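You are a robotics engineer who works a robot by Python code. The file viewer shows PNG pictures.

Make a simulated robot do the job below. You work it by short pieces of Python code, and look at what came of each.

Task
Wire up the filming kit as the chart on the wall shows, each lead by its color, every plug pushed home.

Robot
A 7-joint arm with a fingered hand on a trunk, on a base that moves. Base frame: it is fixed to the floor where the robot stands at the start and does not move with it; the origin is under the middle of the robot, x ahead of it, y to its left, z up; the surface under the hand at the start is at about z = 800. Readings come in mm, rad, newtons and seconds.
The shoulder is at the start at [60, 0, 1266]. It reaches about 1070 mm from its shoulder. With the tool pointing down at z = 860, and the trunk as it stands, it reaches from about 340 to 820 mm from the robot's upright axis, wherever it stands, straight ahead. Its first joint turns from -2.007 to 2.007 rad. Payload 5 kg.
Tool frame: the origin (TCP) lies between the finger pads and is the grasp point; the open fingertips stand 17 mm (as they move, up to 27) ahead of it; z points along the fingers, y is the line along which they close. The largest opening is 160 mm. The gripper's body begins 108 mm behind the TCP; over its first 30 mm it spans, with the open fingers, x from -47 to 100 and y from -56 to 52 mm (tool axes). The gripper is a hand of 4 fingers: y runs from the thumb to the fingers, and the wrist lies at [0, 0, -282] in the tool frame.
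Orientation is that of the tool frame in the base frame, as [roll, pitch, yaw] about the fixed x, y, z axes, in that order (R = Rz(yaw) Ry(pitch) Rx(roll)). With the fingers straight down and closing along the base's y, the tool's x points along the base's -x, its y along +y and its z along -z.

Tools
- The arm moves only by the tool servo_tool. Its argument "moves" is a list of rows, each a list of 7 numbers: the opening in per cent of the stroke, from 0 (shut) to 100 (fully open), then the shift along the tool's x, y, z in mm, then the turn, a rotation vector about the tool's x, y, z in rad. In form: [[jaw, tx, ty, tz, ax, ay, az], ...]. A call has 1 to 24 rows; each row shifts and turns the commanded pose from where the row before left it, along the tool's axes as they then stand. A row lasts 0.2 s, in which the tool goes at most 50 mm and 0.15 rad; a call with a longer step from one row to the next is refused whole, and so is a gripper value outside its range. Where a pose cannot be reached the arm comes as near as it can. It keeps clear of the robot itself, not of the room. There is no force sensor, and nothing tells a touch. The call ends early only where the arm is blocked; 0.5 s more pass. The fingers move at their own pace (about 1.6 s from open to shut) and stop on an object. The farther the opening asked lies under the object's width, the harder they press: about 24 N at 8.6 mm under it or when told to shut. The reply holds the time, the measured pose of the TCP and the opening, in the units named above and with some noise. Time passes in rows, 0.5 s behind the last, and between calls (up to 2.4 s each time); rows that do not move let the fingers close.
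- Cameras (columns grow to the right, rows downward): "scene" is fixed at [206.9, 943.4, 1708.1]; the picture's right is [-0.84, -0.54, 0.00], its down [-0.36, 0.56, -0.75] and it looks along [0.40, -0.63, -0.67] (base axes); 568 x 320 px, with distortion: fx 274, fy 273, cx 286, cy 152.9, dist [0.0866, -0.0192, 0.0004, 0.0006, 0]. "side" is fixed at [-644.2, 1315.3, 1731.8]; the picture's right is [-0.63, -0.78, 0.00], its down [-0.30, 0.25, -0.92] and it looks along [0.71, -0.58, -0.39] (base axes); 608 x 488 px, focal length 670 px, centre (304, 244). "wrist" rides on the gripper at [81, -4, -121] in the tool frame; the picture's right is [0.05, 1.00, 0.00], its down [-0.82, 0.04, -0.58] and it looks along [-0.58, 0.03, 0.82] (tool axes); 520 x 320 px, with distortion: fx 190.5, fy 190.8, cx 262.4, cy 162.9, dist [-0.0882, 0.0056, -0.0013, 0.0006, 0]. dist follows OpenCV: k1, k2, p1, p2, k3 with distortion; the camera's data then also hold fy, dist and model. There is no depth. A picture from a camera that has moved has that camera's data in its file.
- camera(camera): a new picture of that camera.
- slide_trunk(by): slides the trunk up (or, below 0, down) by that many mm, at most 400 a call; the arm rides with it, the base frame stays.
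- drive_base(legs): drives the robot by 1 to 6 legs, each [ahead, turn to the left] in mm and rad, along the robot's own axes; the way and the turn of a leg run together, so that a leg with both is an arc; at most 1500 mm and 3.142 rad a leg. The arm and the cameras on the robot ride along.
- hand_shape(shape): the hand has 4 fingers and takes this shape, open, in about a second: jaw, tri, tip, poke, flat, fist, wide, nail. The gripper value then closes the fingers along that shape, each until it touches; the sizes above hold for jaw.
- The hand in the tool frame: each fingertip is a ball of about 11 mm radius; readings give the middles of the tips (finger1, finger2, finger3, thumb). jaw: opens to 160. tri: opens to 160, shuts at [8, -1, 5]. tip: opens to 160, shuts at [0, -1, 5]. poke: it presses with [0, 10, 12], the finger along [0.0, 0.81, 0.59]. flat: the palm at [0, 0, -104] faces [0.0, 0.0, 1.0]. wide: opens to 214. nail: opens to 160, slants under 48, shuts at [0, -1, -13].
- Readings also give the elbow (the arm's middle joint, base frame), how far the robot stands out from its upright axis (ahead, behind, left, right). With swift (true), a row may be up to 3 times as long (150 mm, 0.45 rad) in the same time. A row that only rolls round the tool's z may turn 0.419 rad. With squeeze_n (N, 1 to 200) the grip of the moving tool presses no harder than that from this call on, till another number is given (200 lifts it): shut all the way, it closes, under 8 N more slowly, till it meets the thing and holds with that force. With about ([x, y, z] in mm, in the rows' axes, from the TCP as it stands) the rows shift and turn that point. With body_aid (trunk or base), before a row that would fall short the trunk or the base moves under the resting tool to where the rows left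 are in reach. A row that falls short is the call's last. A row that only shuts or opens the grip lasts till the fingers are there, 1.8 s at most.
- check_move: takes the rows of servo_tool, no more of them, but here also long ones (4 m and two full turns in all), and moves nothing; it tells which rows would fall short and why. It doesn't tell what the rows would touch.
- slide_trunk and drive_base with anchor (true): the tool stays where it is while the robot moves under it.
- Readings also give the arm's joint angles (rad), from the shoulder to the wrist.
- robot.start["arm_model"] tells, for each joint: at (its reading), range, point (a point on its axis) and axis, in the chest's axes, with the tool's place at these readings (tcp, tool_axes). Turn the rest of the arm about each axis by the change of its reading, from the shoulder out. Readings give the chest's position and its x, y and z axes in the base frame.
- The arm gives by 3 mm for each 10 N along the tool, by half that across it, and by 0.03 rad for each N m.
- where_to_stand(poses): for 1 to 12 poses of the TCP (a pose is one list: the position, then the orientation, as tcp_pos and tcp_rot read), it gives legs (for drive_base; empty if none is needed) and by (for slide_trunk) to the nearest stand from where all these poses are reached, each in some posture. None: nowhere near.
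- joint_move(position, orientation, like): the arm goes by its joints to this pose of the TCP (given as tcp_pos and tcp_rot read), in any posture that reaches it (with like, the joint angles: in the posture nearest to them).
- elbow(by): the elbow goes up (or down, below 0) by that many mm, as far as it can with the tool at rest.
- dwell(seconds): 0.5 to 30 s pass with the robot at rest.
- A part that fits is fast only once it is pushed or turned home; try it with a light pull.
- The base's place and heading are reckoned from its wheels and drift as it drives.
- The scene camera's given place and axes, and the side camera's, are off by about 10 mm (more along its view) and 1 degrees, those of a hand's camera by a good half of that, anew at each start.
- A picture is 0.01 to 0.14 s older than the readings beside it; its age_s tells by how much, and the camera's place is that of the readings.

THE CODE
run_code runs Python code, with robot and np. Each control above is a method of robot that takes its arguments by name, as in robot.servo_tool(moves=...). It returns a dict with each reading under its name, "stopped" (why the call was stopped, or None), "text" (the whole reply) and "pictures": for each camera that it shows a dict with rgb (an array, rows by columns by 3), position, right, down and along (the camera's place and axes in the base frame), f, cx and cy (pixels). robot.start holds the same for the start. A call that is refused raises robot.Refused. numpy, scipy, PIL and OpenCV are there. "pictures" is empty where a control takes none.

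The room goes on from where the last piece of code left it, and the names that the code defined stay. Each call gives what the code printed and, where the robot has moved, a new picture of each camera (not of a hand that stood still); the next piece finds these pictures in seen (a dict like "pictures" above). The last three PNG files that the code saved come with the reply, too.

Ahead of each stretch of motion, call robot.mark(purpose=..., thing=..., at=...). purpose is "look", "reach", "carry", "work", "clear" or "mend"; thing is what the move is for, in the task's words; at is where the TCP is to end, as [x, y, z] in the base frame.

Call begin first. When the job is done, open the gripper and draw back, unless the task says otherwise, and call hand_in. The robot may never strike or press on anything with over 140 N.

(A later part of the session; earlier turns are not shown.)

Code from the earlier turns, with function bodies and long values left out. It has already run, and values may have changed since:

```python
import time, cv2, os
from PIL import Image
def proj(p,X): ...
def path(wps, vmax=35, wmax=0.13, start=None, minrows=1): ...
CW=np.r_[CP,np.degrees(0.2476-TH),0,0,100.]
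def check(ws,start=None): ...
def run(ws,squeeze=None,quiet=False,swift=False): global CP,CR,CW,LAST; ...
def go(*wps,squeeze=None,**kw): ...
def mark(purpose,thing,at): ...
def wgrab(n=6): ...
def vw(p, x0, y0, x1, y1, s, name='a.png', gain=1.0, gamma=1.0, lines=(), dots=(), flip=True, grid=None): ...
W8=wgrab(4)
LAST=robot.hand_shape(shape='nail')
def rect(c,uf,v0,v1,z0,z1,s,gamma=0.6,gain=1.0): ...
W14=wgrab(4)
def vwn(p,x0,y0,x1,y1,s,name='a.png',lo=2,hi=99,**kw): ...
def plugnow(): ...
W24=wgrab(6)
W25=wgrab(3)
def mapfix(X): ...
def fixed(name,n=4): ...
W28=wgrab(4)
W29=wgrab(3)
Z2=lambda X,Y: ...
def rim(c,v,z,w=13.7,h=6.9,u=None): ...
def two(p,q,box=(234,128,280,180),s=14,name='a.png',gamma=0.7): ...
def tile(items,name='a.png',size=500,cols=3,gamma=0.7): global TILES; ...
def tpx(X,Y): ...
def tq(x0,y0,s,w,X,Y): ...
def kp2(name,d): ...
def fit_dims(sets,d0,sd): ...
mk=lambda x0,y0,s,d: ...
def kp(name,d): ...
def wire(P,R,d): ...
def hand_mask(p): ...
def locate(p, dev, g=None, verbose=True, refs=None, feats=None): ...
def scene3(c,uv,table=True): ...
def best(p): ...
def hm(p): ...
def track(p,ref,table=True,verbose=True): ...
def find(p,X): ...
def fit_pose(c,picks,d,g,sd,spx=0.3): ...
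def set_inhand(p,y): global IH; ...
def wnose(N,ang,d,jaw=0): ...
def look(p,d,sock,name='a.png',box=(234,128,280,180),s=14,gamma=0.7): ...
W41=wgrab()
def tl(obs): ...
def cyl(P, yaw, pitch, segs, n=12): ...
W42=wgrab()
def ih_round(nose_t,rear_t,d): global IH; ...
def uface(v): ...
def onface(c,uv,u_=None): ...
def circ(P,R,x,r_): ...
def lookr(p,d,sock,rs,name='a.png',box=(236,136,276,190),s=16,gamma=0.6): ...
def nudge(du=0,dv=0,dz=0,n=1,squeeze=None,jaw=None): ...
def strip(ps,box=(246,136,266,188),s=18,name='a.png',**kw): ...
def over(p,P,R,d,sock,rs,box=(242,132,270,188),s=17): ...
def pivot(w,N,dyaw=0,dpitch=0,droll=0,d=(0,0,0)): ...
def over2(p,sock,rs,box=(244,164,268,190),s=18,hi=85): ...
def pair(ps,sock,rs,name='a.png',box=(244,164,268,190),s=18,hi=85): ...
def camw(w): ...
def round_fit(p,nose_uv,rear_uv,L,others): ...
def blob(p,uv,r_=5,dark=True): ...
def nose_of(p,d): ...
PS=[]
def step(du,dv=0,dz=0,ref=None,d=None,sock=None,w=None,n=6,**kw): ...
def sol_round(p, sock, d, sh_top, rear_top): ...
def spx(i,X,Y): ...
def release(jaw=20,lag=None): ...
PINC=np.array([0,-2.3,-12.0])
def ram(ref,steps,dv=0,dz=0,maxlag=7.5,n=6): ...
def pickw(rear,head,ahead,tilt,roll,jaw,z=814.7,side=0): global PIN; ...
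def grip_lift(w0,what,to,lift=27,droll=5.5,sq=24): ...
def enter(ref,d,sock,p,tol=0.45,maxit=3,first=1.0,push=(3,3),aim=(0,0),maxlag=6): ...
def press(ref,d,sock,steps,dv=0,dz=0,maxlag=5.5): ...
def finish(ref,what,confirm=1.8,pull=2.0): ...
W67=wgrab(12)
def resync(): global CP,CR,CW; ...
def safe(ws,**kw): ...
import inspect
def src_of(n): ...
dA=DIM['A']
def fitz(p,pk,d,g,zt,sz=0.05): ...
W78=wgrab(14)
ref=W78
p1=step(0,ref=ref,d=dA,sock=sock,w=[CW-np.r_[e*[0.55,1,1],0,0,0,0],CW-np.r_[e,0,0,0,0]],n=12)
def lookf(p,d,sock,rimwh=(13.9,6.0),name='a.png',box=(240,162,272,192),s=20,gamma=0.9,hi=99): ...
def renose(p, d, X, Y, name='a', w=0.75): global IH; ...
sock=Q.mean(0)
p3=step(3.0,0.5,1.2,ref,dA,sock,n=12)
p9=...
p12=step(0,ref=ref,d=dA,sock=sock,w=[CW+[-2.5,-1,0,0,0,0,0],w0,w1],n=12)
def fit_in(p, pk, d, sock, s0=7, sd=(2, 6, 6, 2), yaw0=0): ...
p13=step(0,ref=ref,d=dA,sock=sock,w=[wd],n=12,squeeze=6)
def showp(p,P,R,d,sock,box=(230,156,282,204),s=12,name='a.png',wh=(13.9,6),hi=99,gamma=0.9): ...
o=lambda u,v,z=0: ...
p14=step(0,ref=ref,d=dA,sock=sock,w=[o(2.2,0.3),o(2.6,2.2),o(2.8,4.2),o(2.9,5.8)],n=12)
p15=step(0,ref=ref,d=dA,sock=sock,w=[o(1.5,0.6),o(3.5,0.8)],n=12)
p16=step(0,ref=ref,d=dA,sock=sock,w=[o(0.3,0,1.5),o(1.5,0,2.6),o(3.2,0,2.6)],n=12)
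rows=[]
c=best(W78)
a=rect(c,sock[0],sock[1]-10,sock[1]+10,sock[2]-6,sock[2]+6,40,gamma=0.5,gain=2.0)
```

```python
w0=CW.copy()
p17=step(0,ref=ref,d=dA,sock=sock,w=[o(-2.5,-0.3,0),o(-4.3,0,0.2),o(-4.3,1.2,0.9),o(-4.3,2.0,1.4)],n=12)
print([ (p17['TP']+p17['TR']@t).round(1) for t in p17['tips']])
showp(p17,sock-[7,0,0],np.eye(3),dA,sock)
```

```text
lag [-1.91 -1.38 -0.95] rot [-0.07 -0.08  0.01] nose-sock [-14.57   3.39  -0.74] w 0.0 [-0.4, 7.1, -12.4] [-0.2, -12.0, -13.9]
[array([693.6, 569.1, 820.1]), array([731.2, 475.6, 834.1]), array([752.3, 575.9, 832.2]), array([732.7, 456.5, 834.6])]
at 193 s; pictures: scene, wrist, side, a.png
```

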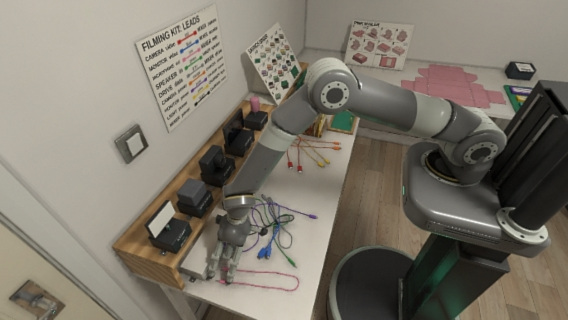

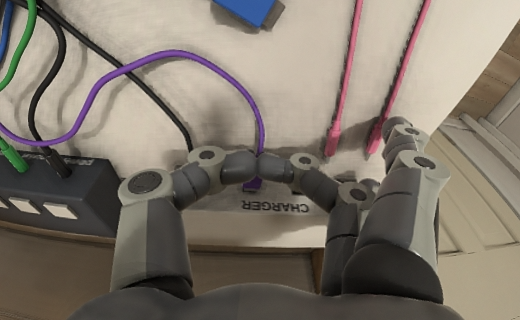

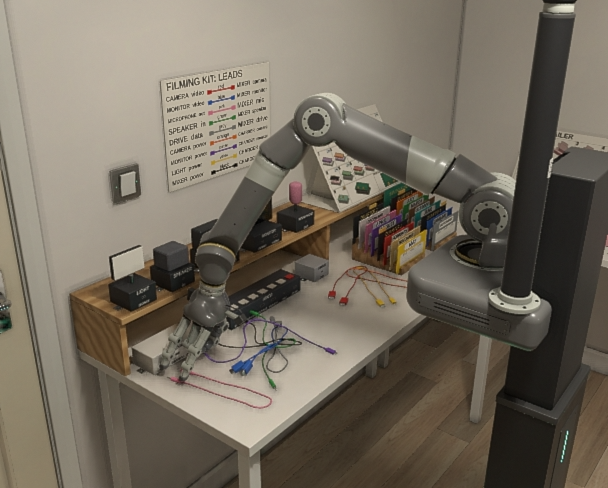

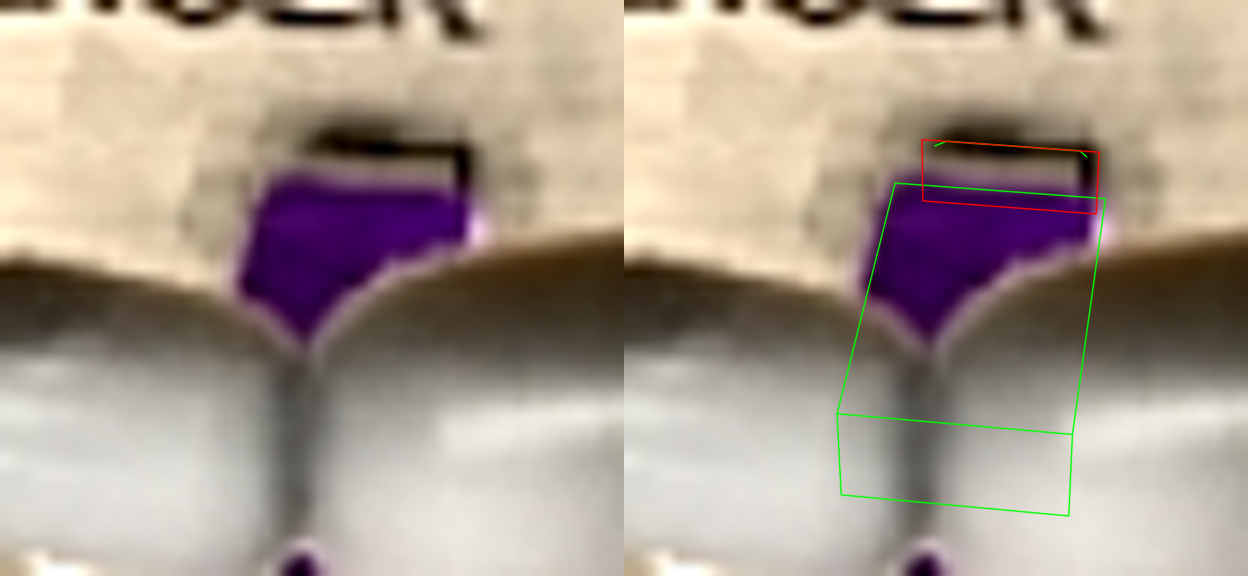

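```python
w0=CW.copy()
p18=step(0,ref=ref,d=dA,sock=sock,w=[o(1.5,-0.8,-0.5),o(3.2,-1.3,-0.9)],n=8)
ps=[p17,p18]
if (p18['TP']-p17['TP'])[0]<1.5:
    p19=step(2.8,0,0,ref,dA,sock,n=8); ps.append(p19)
for p in ps: print((p['TP']+p['TR']@PINC).round(2))
strip(ps,box=(234,166,270,200),s=14,gamma=0.9,hi=99)
```

```text
lag [-4.69 -0.92 -1.67] rot [-0.04  0.02  0.02] nose-sock [-14.15   2.56  -2.39] w 0.0 [-0.4, 7.1, -12.4] [-0.1, -12.4, -14.2]
lag [-6.4  -2.2  -1.95] rot [-0.08 -0.03 -0.07] nose-sock [-13.07   1.24  -2.66] w 0.0 [-0.4, 7.1, -12.4] [-0.1, -12.4, -14.2]
[731.85 466.28 833.18]
[732.29 465.43 831.57]
[733.36 464.17 831.28]
at 194 s; pictures: scene, wrist, side, a.png
```

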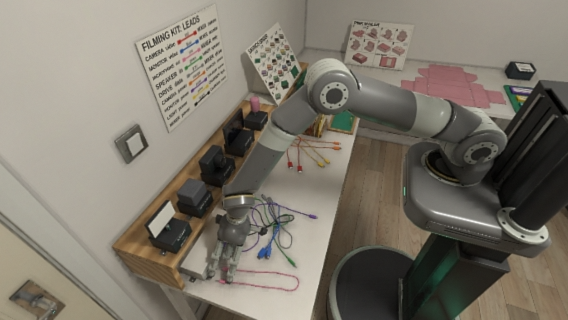

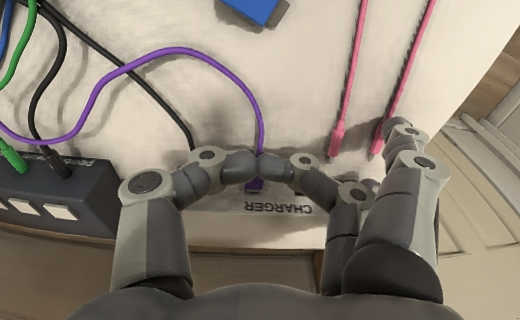

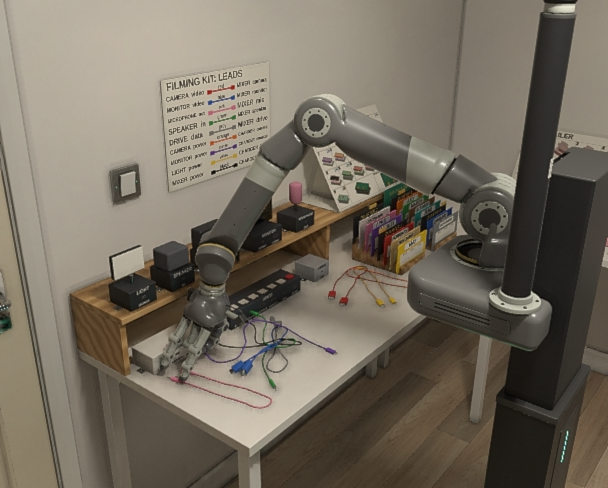

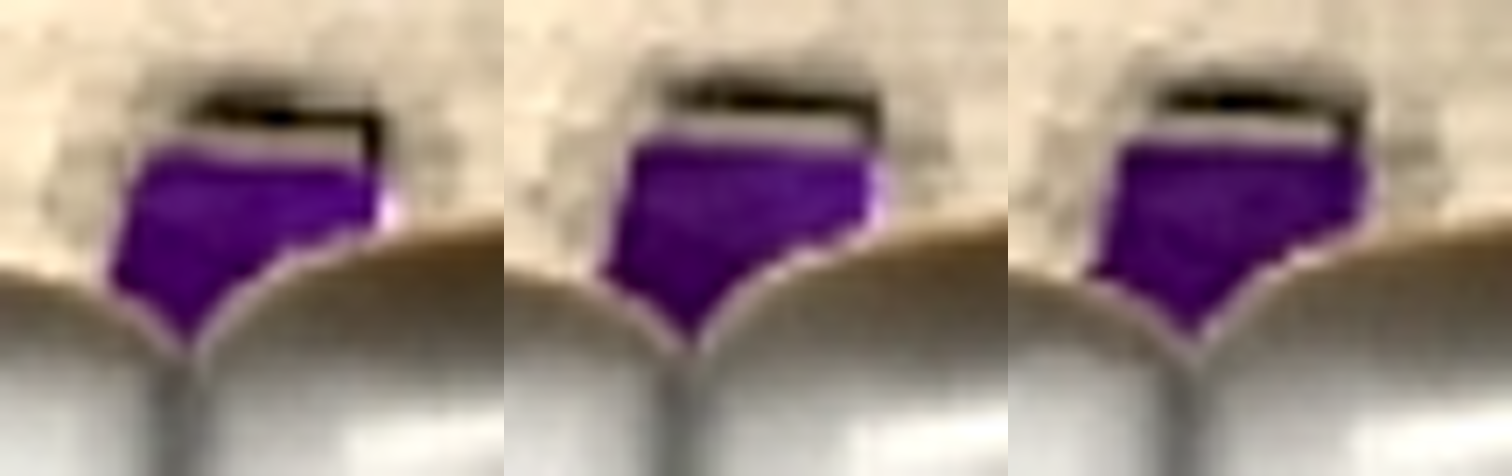

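```python
pts=[('yA',[543,-52,807]),('yC',[520,-85,806]),('r1',[678,-4,807]),('r2',[630,7,807]),('oA',[497,-192,807]),('sockA',[774,55,825]),('sockH',[774,151,825]),('sockH2',[774,199,825]),('drive',[774,-79,825])]
WW={k:v for k,v in globals().items() if k[0]=='W' and k[1:2].isdigit() and isinstance(v,dict) and 'img' in v and 'CP' in v}
for nm_,X_ in pts:
    L_=[]
    for k,p in WW.items():
        c=best(p); d_=np.array(X_)-c['position']
        if d_@c['along']<30: continue
        uv=proj(c,[X_]).ravel()
        if 12<uv[0]<508 and 12<uv[1]<250: L_.append((round(float(d_@c['along'])),k,uv.round().astype(int).tolist(),(d_/np.linalg.norm(d_)).round(2).tolist()))
    print(nm_,sorted(L_)[:7])
```

```text
Traceback (most recent call last):
  File "code191", line 6, in <module>
    c=best(p); d_=np.array(X_)-c['position']
  File "code71", line 13, in best
    p['TP']=p['CP']+0.5*(p['tcp']-p['CP']); p['TR']=Rot.from_rotvec(0.7*Rot.from_matrix(p['R']@p['CR'].T).as_rotvec()).as_matrix()@p['CR']
                         ~^^^^^^^
KeyError: 'tcp'
at 194 s; pictures: none, as the robot has not moved
```

```python
WW={k:v for k,v in WW.items() if 'tcp' in v and 'CR' in v and 'R' in v}
for nm_,X_ in pts:
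    L_=[]
    for k,p in WW.items():
        c=best(p); d_=np.array(X_)-c['position']
        if d_@c['along']<30: continue
        uv=proj(c,[X_]).ravel()
        if 12<uv[0]<508 and 12<uv[1]<250: L_.append((round(float(np.linalg.norm(d_))),k,uv.round().astype(int).tolist(),(d_/np.linalg.norm(d_)).round(2).tolist()))
    print(nm_,sorted(L_)[:7])
```

```text
yA [(239, 'W70', [310, 181], [0.01, -0.84, -0.54]), (252, 'W69', [294, 193], [0.05, -0.85, -0.53]), (257, 'W14', [37, 175], [-0.05, -0.94, -0.32]), (259, 'W15', [37, 174], [-0.06, -0.95, -0.31]), (259, 'W16', [37, 174], [-0.06, -0.95, -0.31]), (263, 'W8', [24, 145], [-0.06, -0.94, -0.32]), (264, 'W10', [40, 129], [-0.08, -0.93, -0.37])]
yC [(268, 'W70', [298, 198], [-0.08, -0.87, -0.48]), (281, 'W69', [279, 207], [-0.04, -0.88, -0.48]), (297, 'W11', [16, 128], [-0.15, -0.93, -0.33]), (298, 'W10', [14, 128], [-0.15, -0.93, -0.33]), (299, 'W17', [20, 158], [-0.13, -0.93, -0.34]), (306, 'W12', [29, 114], [-0.14, -0.91, -0.39]), (306, 'W13', [35, 140], [-0.24, -0.83, -0.51])]
r1 [(103, 'W28', [165, 77], [0.58, -0.3, -0.76]), (105, 'W29', [143, 77], [0.56, -0.39, -0.73]), (106, 'W30', [141, 77], [0.56, -0.4, -0.73]), (111, 'W25', [144, 98], [0.62, -0.41, -0.66]), (111, 'W26', [144, 98], [0.62, -0.42, -0.66]), (112, 'W33', [143, 38], [0.42, -0.3, -0.86]), (114, 'W34', [144, 37], [0.41, -0.3, -0.86])]
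r2 [(93, 'W24', [115, 22], [0.35, -0.47, -0.81]), (211, 'W70', [386, 118], [0.42, -0.67, -0.61]), (215, 'W14', [151, 184], [0.34, -0.86, -0.39]), (215, 'W15', [151, 185], [0.33, -0.87, -0.37]), (215, 'W16', [151, 186], [0.33, -0.87, -0.37]), (219, 'W10', [148, 156], [0.3, -0.85, -0.44]), (220, 'W11', [150, 157], [0.3, -0.84, -0.44])]
oA [(367, 'W70', [299, 229], [-0.12, -0.93, -0.35]), (379, 'W69', [273, 236], [-0.09, -0.93, -0.35]), (429, 'W2', [22, 138], [-0.13, -0.93, -0.36]), (481, 'W1', [97, 16], [-0.04, -0.61, -0.79]), (715, 'W71', [80, 184], [0.14, -0.86, -0.49]), (739, 'W77', [79, 27], [0.14, -0.6, -0.79])]
sockA [(164, 'W36', [254, 160], [0.85, 0.16, -0.5]), (165, 'W33', [254, 166], [0.87, 0.15, -0.48]), (166, 'W23', [253, 165], [0.86, 0.1, -0.49]), (166, 'W34', [254, 164], [0.86, 0.15, -0.48]), (167, 'W29', [251, 192], [0.93, 0.11, -0.35]), (167, 'W30', [249, 192], [0.93, 0.1, -0.35]), (167, 'W35', [253, 162], [0.86, 0.15, -0.49])]
sockH [(109, 'W41', [46, 51], [0.68, 0.21, -0.7]), (132, 'W40', [62, 70], [0.63, 0.34, -0.7]), (169, 'W67', [136, 207], [0.74, -0.3, -0.61]), (182, 'W66', [142, 219], [0.77, -0.29, -0.56]), (190, 'W65', [149, 224], [0.8, -0.26, -0.54]), (191, 'W48', [73, 221], [0.67, -0.55, -0.5]), (191, 'W48b', [73, 221], [0.67, -0.55, -0.5])]
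sockH2 [(121, 'W42', [34, 53], [0.7, 0.25, -0.66]), (128, 'W41', [108, 140], [0.57, 0.56, -0.6]), (133, 'W43', [53, 40], [0.61, 0.23, -0.76]), (156, 'W40', [112, 136], [0.53, 0.6, -0.6]), (161, 'W67', [199, 189], [0.77, -0.01, -0.64]), (170, 'W48', [137, 203], [0.75, -0.34, -0.56]), (170, 'W48b', [137, 203], [0.75, -0.34, -0.56])]
drive [(194, 'W36', [87, 172], [0.72, -0.55, -0.43]), (196, 'W33', [89, 179], [0.73, -0.55, -0.4]), (196, 'W34', [90, 177], [0.73, -0.55, -0.41]), (197, 'W35', [89, 175], [0.72, -0.55, -0.42]), (198, 'W28', [101, 189], [0.79, -0.54, -0.3]), (202, 'W29', [89, 189], [0.77, -0.57, -0.29]), (203, 'W23', [94, 169], [0.71, -0.58, -0.4])]
at 194 s; pictures: none, as the robot has not moved
```

```python
def cr(p,uv,r_=20,s=10,**kw):
    a=vwn(p,max(0,uv[0]-r_),max(0,uv[1]-r_),max(0,uv[0]-r_)+2*r_,max(0,uv[1]-r_)+2*r_,s,None,gamma=0.7,**kw); return a
r1_=np.hstack([cr(W28,(160,85),30,7),cr(W25,(140,104),30,7),cr(W24,(110,32),30,7)])
r2_=np.hstack([cr(W14,(40,172),15,14),cr(W8,(27,143),15,14),cr(W14,(153,180),15,14)])
Image.fromarray(np.vstack([r1_,r2_])).save('a.png')
r3_=np.hstack([cr(W41,(46,51),30,7),cr(W42,(34,53),30,7),cr(W41,(108,140),21,10)])
r4_=np.hstack([cr(W29,(251,192),15,14),cr(W67,(199,189),15,14),cr(W67,(136,207),15,14)])
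Image.fromarray(np.vstack([r3_,r4_])).save('b.png')
Image.fromarray(np.hstack([cr(p19,(250,15),30,10),cr(p13,(255,15),30,10)])).save('c.png')
```

```text
at 194 s; pictures: a.png, b.png, c.png
```

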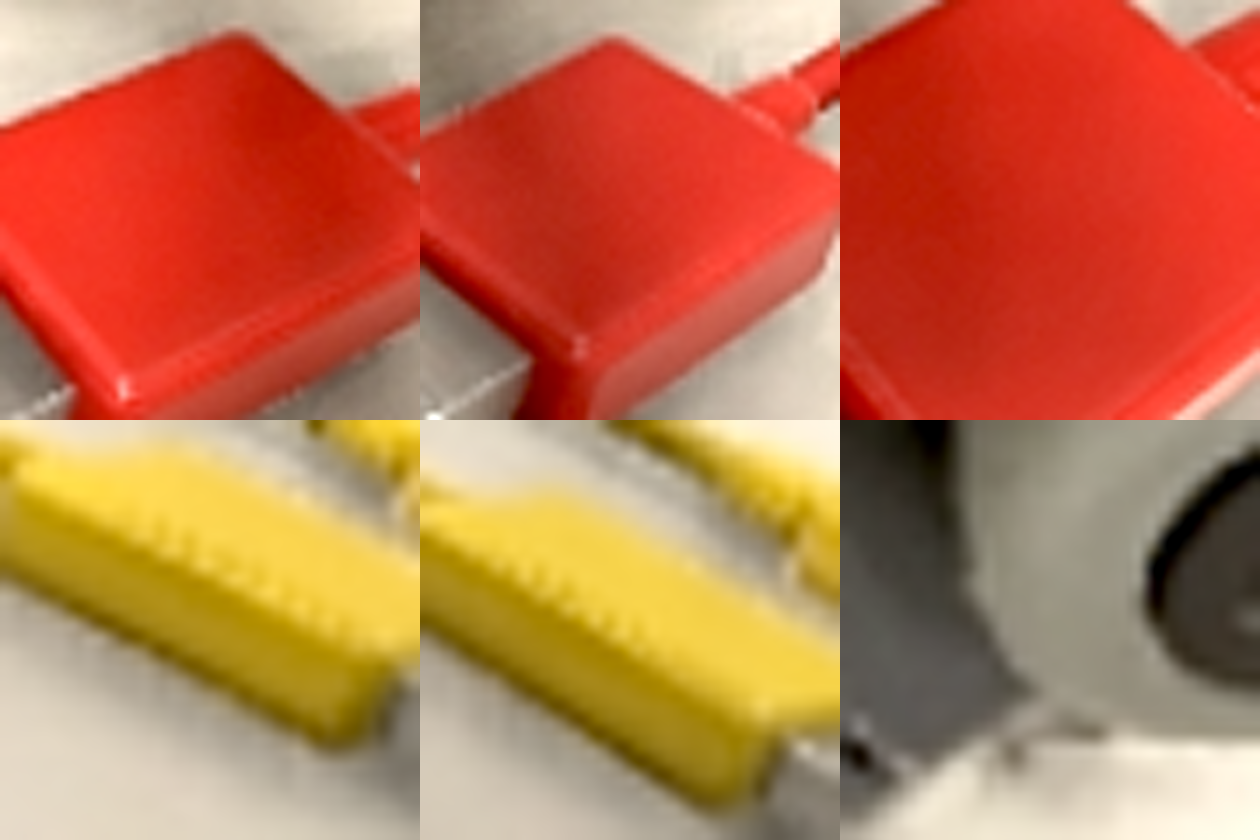

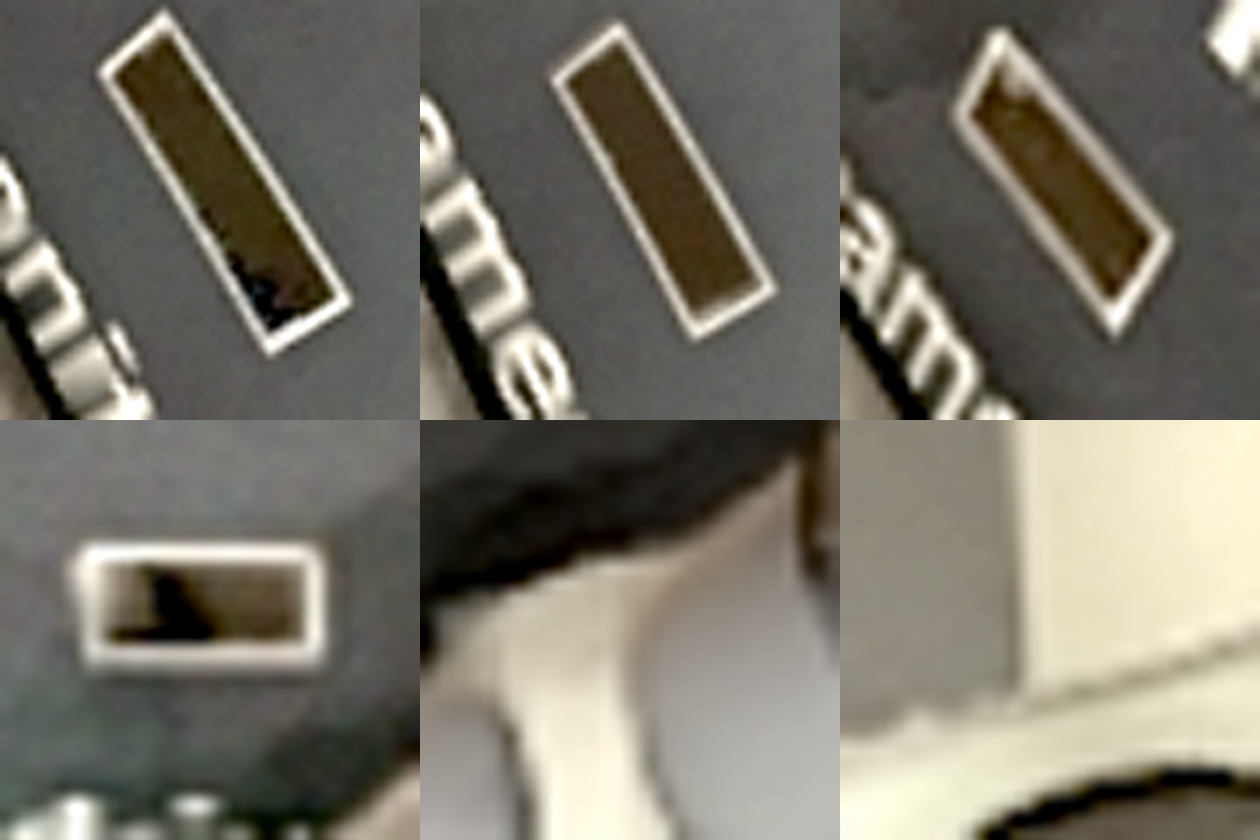

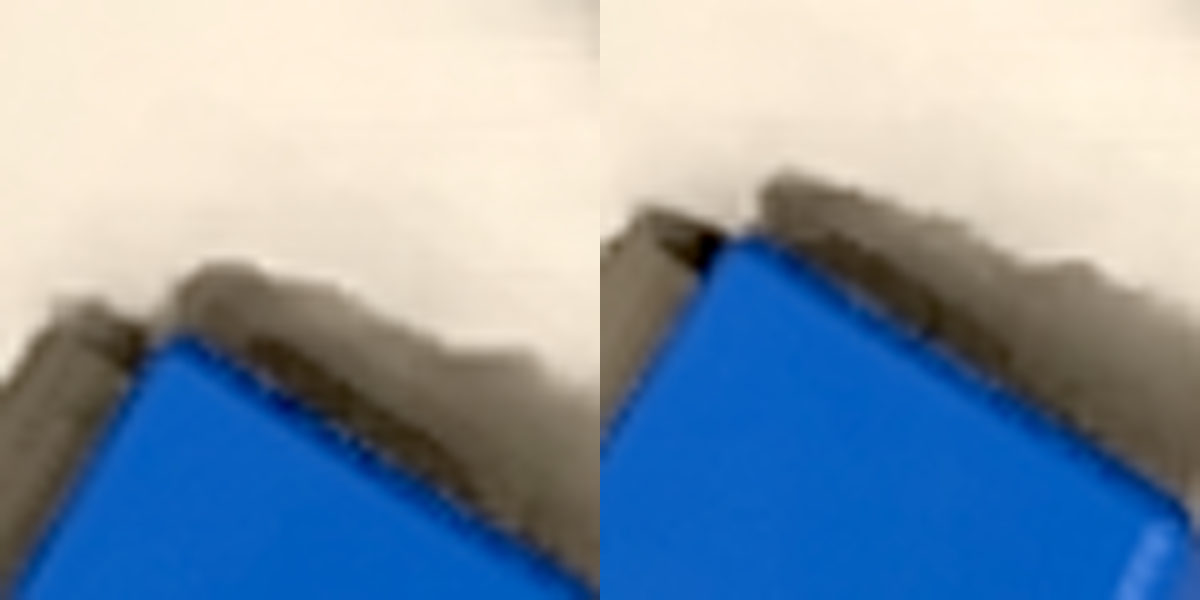

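```python
w0=CW.copy()
p20=step(0,ref=ref,d=dA,sock=sock,w=[o(0,1.5,0.8),o(1.5,2.4,1.2),o(3.2,2.4,1.2)],n=8)
for p in [p19,p20]: print((p['TP']+p['TR']@PINC).round(2))
print(LAST['fingertips'])
strip([p18,p19,p20],box=(234,166,270,200),s=14,gamma=0.9,hi=99)
```

```text
lag [-5.86 -2.18 -1.54] rot [ 0.08  0.01 -0.01] nose-sock [-9.32  3.68 -1.07] w 0.0 [-0.4, 7.1, -12.4] [-0.5, -12.9, -13.8]
[733.36 464.17 831.28]
[737.12 466.55 832.89]
[[29.9, 103.3, -0.3], [-0.4, 7.1, -12.4], [-30.2, 104.4, -0.1], [-0.5, -12.9, -13.8]]
at 195 s; pictures: scene, wrist, side, a.png
```

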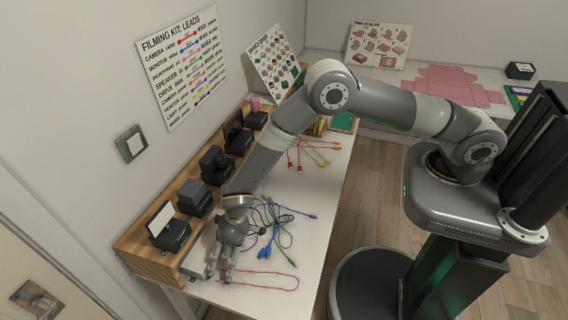

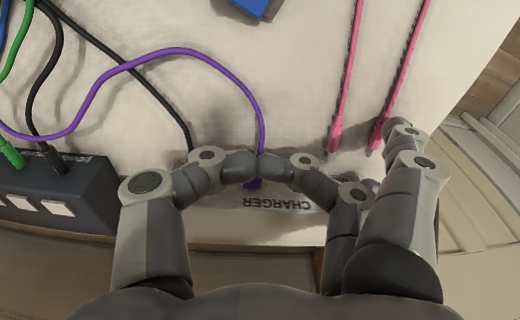

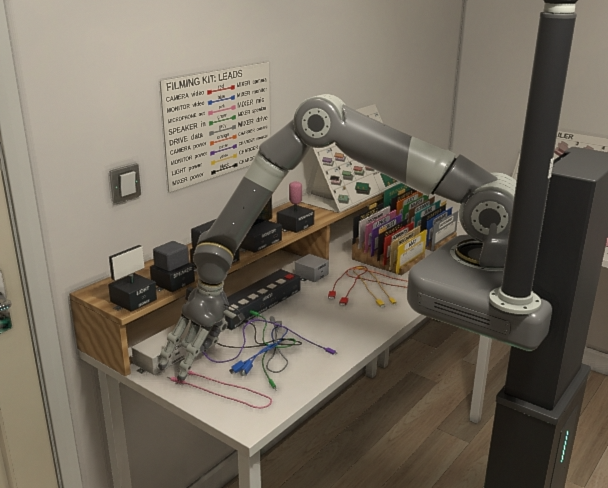

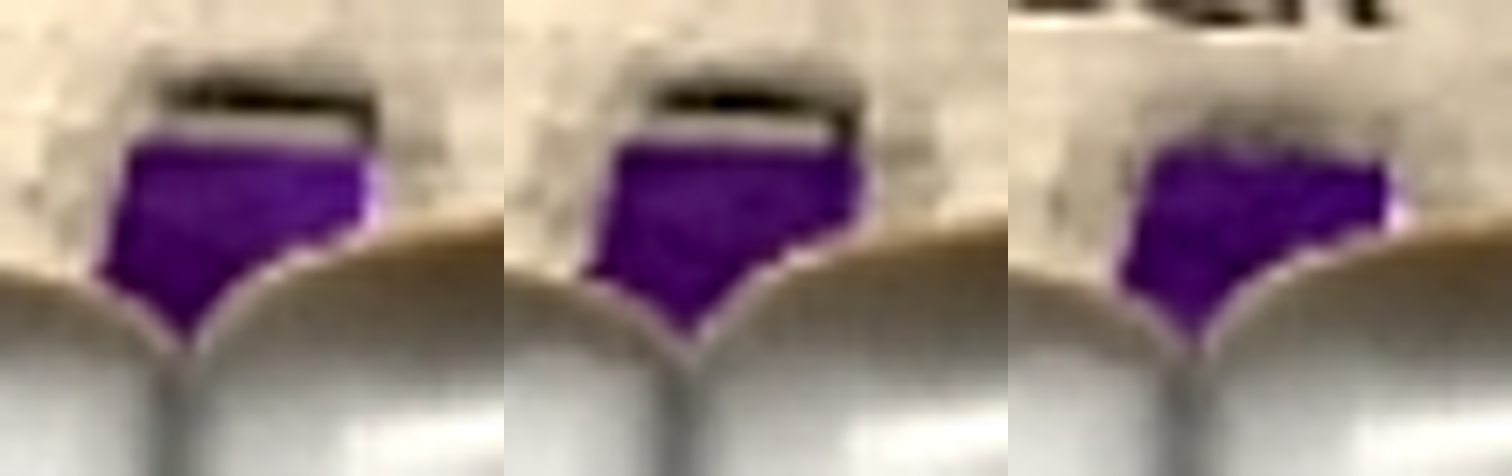

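```python
ps=[p20]
for du in (3.0,2.2):
    p=step(du,0,0,ref,dA,sock,n=8); ps.append(p); print((p['TP']+p['TR']@PINC).round(2))
    if (p['TP']-p['CP'])[0]<-9: break
strip(ps,box=(234,166,270,200),s=14,gamma=0.9,hi=99)
```

```text
lag [-7.01 -3.24 -2.18] rot [-0.06  0.25 -0.18] nose-sock [-7.46  2.54 -1.81] w 0.0 [-0.5, 6.6, -13.1] [-0.5, -12.9, -13.8]
[739.01 465.52 832.26]
STOP clock: 196.1
tcp_pos: [611.7, 625.6, 823.0]
tcp_rot: [3.092, 0.17, -2.825]
gripper_width: 0.0
shape: nail
fingertips: [[29.9, 103.3, -0.3], [-0.3, 5.6, -13.1], [-30.2, 104.4, -0.1], [-0.5, -12.9, -13.8]]
joint angles: [-0.302, 1.089, 0.143, 1.506, -0.447, 0.456, -1.107]
elbow: [403.9, 426.4, 1411.5]
joints allow a turn about the tool's z of: [5.411, -2.269]
trunk travel left (down, up): [-875.0, 115.0]
robot x, y, heading: [39.8, 218.1, 0.248]
stands out: [691.0, 302.0, 373.0, 345.0]
chest position: [36.8, 217.8, 1266.1]
chest axes: [[0.9692, 0.2461, 0.0017], [-0.2461, 0.9692, 0.0005], [-0.0015, -0.0009, 1.0]]
Traceback (most recent call last):
  File "code195", line 3, in <module>
    p=step(du,0,0,ref,dA,sock,n=8); ps.append(p); print((p['TP']+p['TR']@PINC).round(2))
  File "code116", line 3, in step
    r=run([CW+np.r_[du,dv,dz,0,0,0,0]] if w is None else w,quiet=True,**kw)
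  File "code11", line 17, in run
    print('STOP',r['text']); raise RuntimeError('stopped')
                             ^^^^^^^^^^^^^^^^^^^^^^^^^^^^^
RuntimeError: stopped
at 196 s; pictures: scene, wrist, side
```

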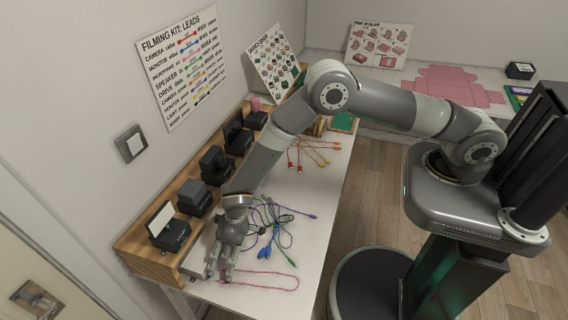

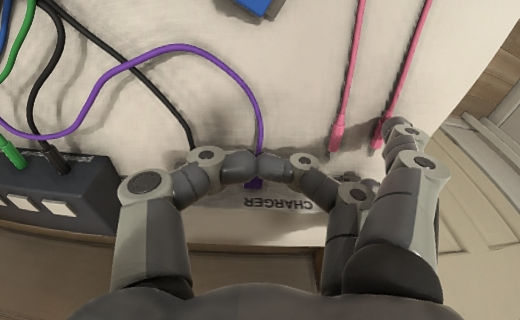

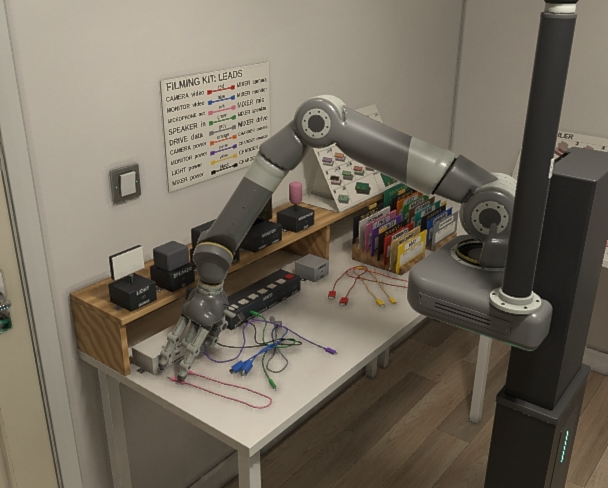

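```python
s_=inspect.getsource(run).replace("np.linalg.norm(mp-CP)>10","np.linalg.norm(mp-CP)>GUARD"); exec(s_)
p=wgrab(10); track(p,ref); PS.append(p); ps.append(p); print((p['TP']+p['TR']@PINC).round(2))
showp(p,sock-[0,0,0],np.eye(3),dA,sock)
strip(ps,box=(234,166,270,200),s=14,gamma=0.9,hi=99,name='b.png')
```

```text
track [-7.94 -3.04 -3.12] [-0.14  0.17 -0.37] sd [0.29 0.12 0.2 ] n 11 2 res 0.16
[740.25 465.74 831.32]
at 196 s; pictures: a.png, b.png
```

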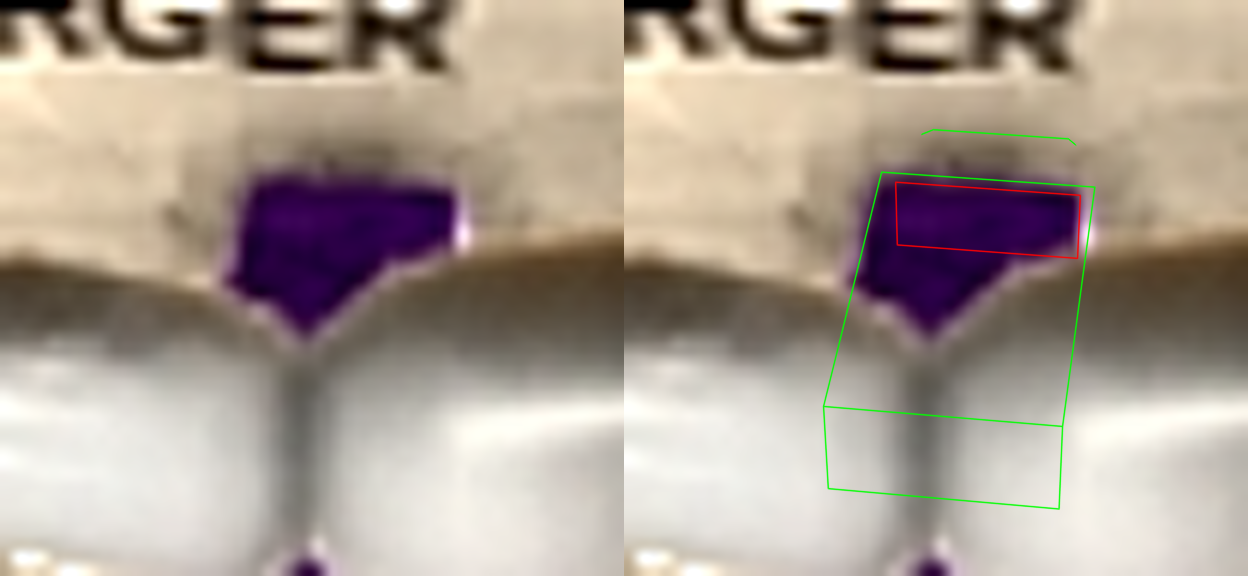

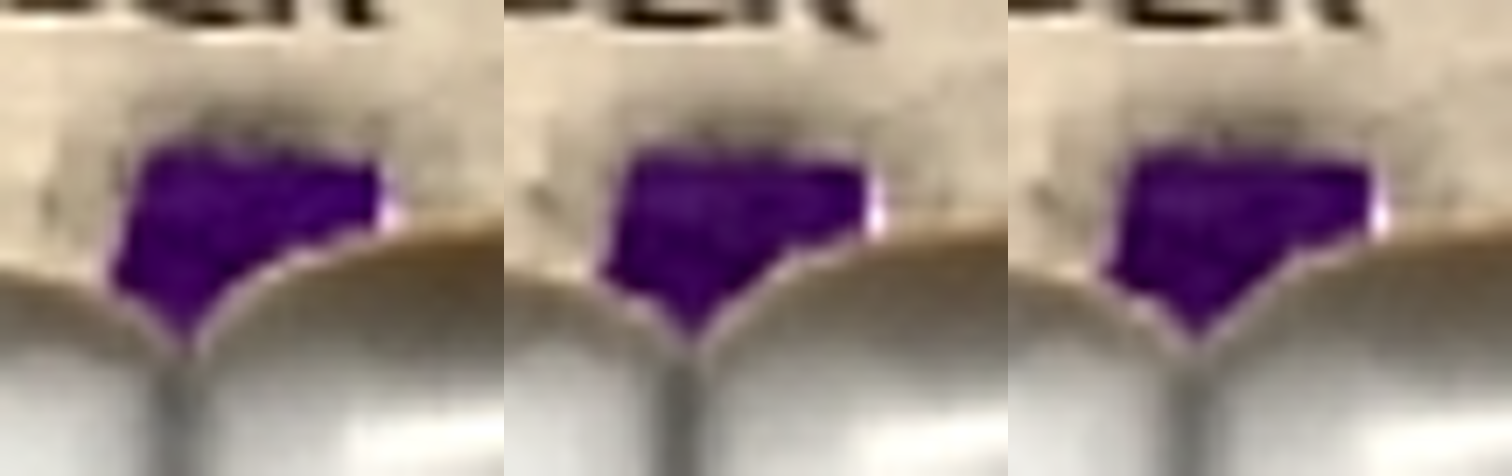

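```python
p21=step(1.8,0,0,ref,dA,sock,n=12); print((p21['TP']+p21['TR']@PINC).round(2))
out=[]
for q_ in ps+[p21]:
    c=best(q_); a=rect(c,sock[0],sock[1]-14,sock[1]+14,sock[2]-6,sock[2]+20,12,gamma=1.0).astype(float); a=np.clip(a/np.percentile(a,97)*240,0,255).astype(np.uint8).copy()
    cv2.line(a,(0,int((20-3.85)*12)),(40,int((20-3.85)*12)),(255,0,0),1); cv2.line(a,(296,int((20-3.85)*12)),(336,int((20-3.85)*12)),(255,0,0),1); out.append(a)
Image.fromarray(np.hstack(out)).save('a.png')
```

```text
track: too few
lag [-8.33 -3.22 -0.69] rot [-0.2   0.22 -0.58] nose-sock [-4.79  2.4  -0.31] w 0.0 [-0.3, 5.6, -13.1] [-0.5, -12.9, -13.8]
[741.66 465.58 833.76]
at 197 s; pictures: scene, wrist, side, a.png
```

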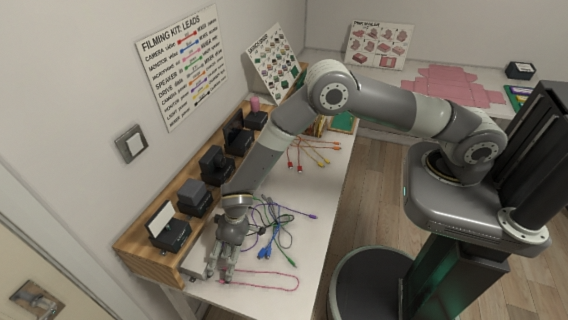

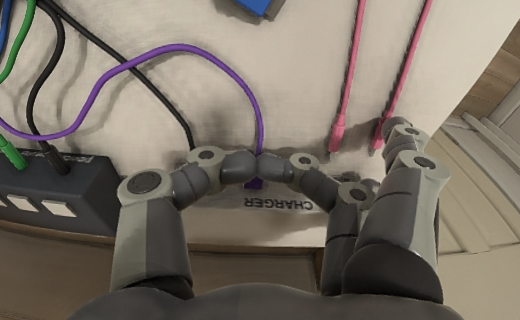

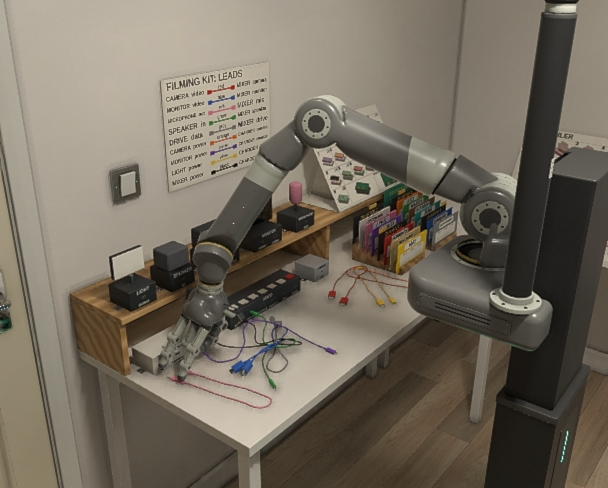

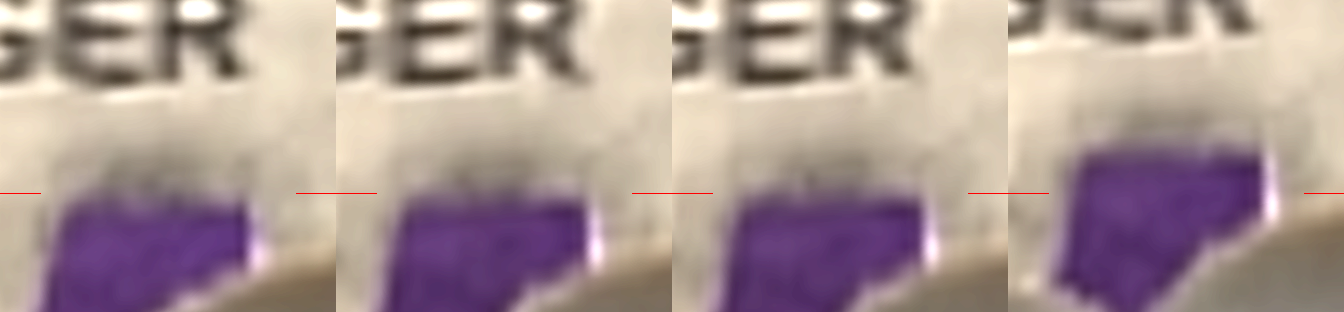

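```python
w0=CW+[-10.5,-3.3,-1.5,0,0,0,0]; w1=w0+[-1.5,0,0,0,0,0,0]; w1[6]=22/1.6
wup=w1+[-12,0,35,0,0,0,0]
mark('clear','purple plug in CHARGER monitor',wup)
run([CW+[-5,-1.6,-0.7,0,0,0,0],w0,w1],squeeze=200,quiet=True)
go(wup,vmax=18)
W79=wgrab(10); c79=track(W79,ref)
vw(W79,150,100,400,260,5,'a.png',gamma=0.8)
PIN=PINC.copy()
for yaw in (95,100,105,112):
    w=pickw((635.5,-6.5),yaw,4,12,4,29)
    print(yaw,check(path([[640,320,930,30,10,4,18],w+[0,0,40,0,0,0,0],w]))[:200])
```

```text
t 198.8 cmd [727.7 468.6 856.2   6.   10.    3.   13.8] err [-0.4  1.1  1.4] [ 0.06 -0.32  0.18] w 22.4 q [-0.3   0.99  0.15  1.6  -0.45  0.44 -1.09] tips [-0.2, 21.6, -11.5] [-0.3, -23.6, -14.3]
track [ 0.15 -0.44  0.7 ] [ 0.01 -0.21  0.26] sd [0.27 0.23 0.39] n 9 11 res 0.15
95 would fall short: row 15, 16 (row 15: joint 7 at its end (1 is at the shoulder); short by 25.0 mm and 0.087 rad; another posture of the arm reaches the last pose; with body_aid the robot looks for a p
100 would fall short: row 15, 16 (row 15: joint 7 at its end (1 is at the shoulder); short by 32.0 mm and 0.122 rad; another posture of the arm reaches the last pose; with body_aid the robot looks for a p
105 would fall short: row 15, 16, 17 (row 15: joint 7 at its end (1 is at the shoulder); short by 17.0 mm and 0.07 rad; another posture of the arm reaches the last pose; with body_aid the robot looks for 
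112 would fall short: row 15, 16, 17 (row 15: joint 7 at its end (1 is at the shoulder); short by 29.0 mm and 0.14 rad; another posture of the arm reaches the last pose; with body_aid the robot looks for
at 199 s; pictures: scene, wrist, side, a.png
```

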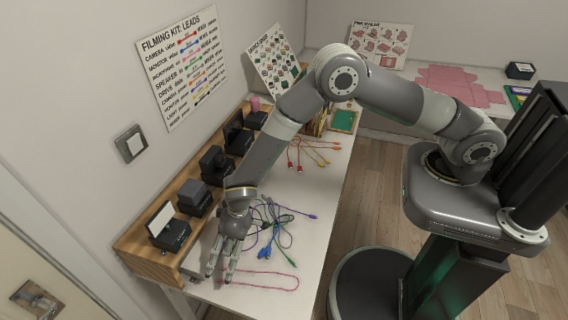

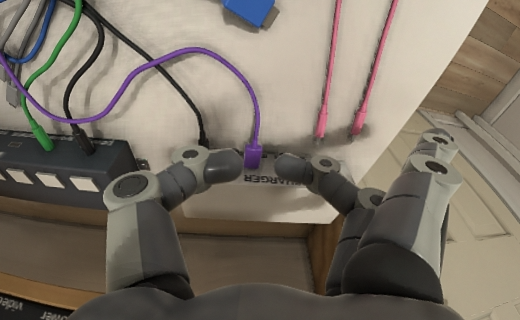

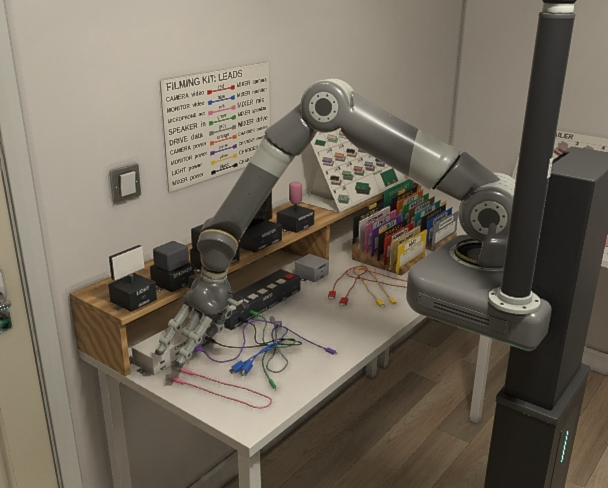

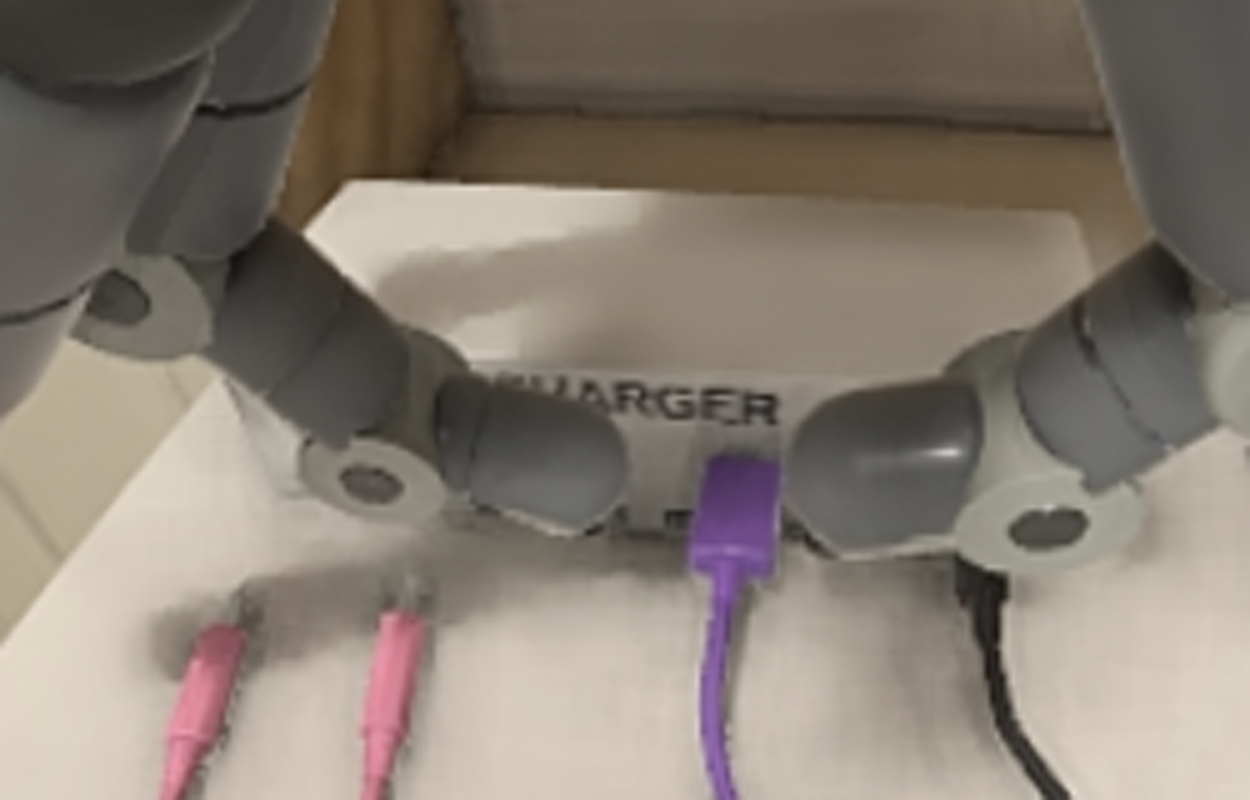

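```python
showp(W79,sock,np.eye(3),dA,sock,box=(234,132,274,182),s=14,name='b.png')
w=CW+[-4,-48,4,-4,0,0,0]
mark('look','black plug in CHARGER mixer',w)
go(w,vmax=30)
W80=wgrab(12); c80=track(W80,ref)
vwn(W80,228,128,288,188,14,'a.png',gamma=0.8); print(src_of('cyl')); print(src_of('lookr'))
```

```text
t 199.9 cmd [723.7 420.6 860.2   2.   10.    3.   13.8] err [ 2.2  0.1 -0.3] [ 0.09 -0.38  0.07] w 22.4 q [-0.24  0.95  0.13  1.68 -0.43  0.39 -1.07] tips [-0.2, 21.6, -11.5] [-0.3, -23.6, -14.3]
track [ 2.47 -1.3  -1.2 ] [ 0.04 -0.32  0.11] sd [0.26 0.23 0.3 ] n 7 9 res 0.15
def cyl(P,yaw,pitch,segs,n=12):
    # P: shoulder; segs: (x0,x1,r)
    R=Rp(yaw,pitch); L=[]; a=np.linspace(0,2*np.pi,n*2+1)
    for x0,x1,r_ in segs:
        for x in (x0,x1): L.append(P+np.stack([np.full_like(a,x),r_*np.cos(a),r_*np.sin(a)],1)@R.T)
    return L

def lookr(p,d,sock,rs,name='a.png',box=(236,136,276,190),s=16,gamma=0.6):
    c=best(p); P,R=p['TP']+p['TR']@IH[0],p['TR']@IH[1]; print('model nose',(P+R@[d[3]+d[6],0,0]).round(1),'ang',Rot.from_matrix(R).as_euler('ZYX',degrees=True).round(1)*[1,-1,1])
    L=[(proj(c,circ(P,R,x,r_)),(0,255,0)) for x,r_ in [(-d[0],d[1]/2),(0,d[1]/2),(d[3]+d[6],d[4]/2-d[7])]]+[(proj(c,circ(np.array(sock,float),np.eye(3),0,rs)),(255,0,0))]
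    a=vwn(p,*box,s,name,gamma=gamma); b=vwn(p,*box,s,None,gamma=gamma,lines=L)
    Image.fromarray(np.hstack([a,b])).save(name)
at 200 s; pictures: scene, wrist, side, b.png, a.png
```

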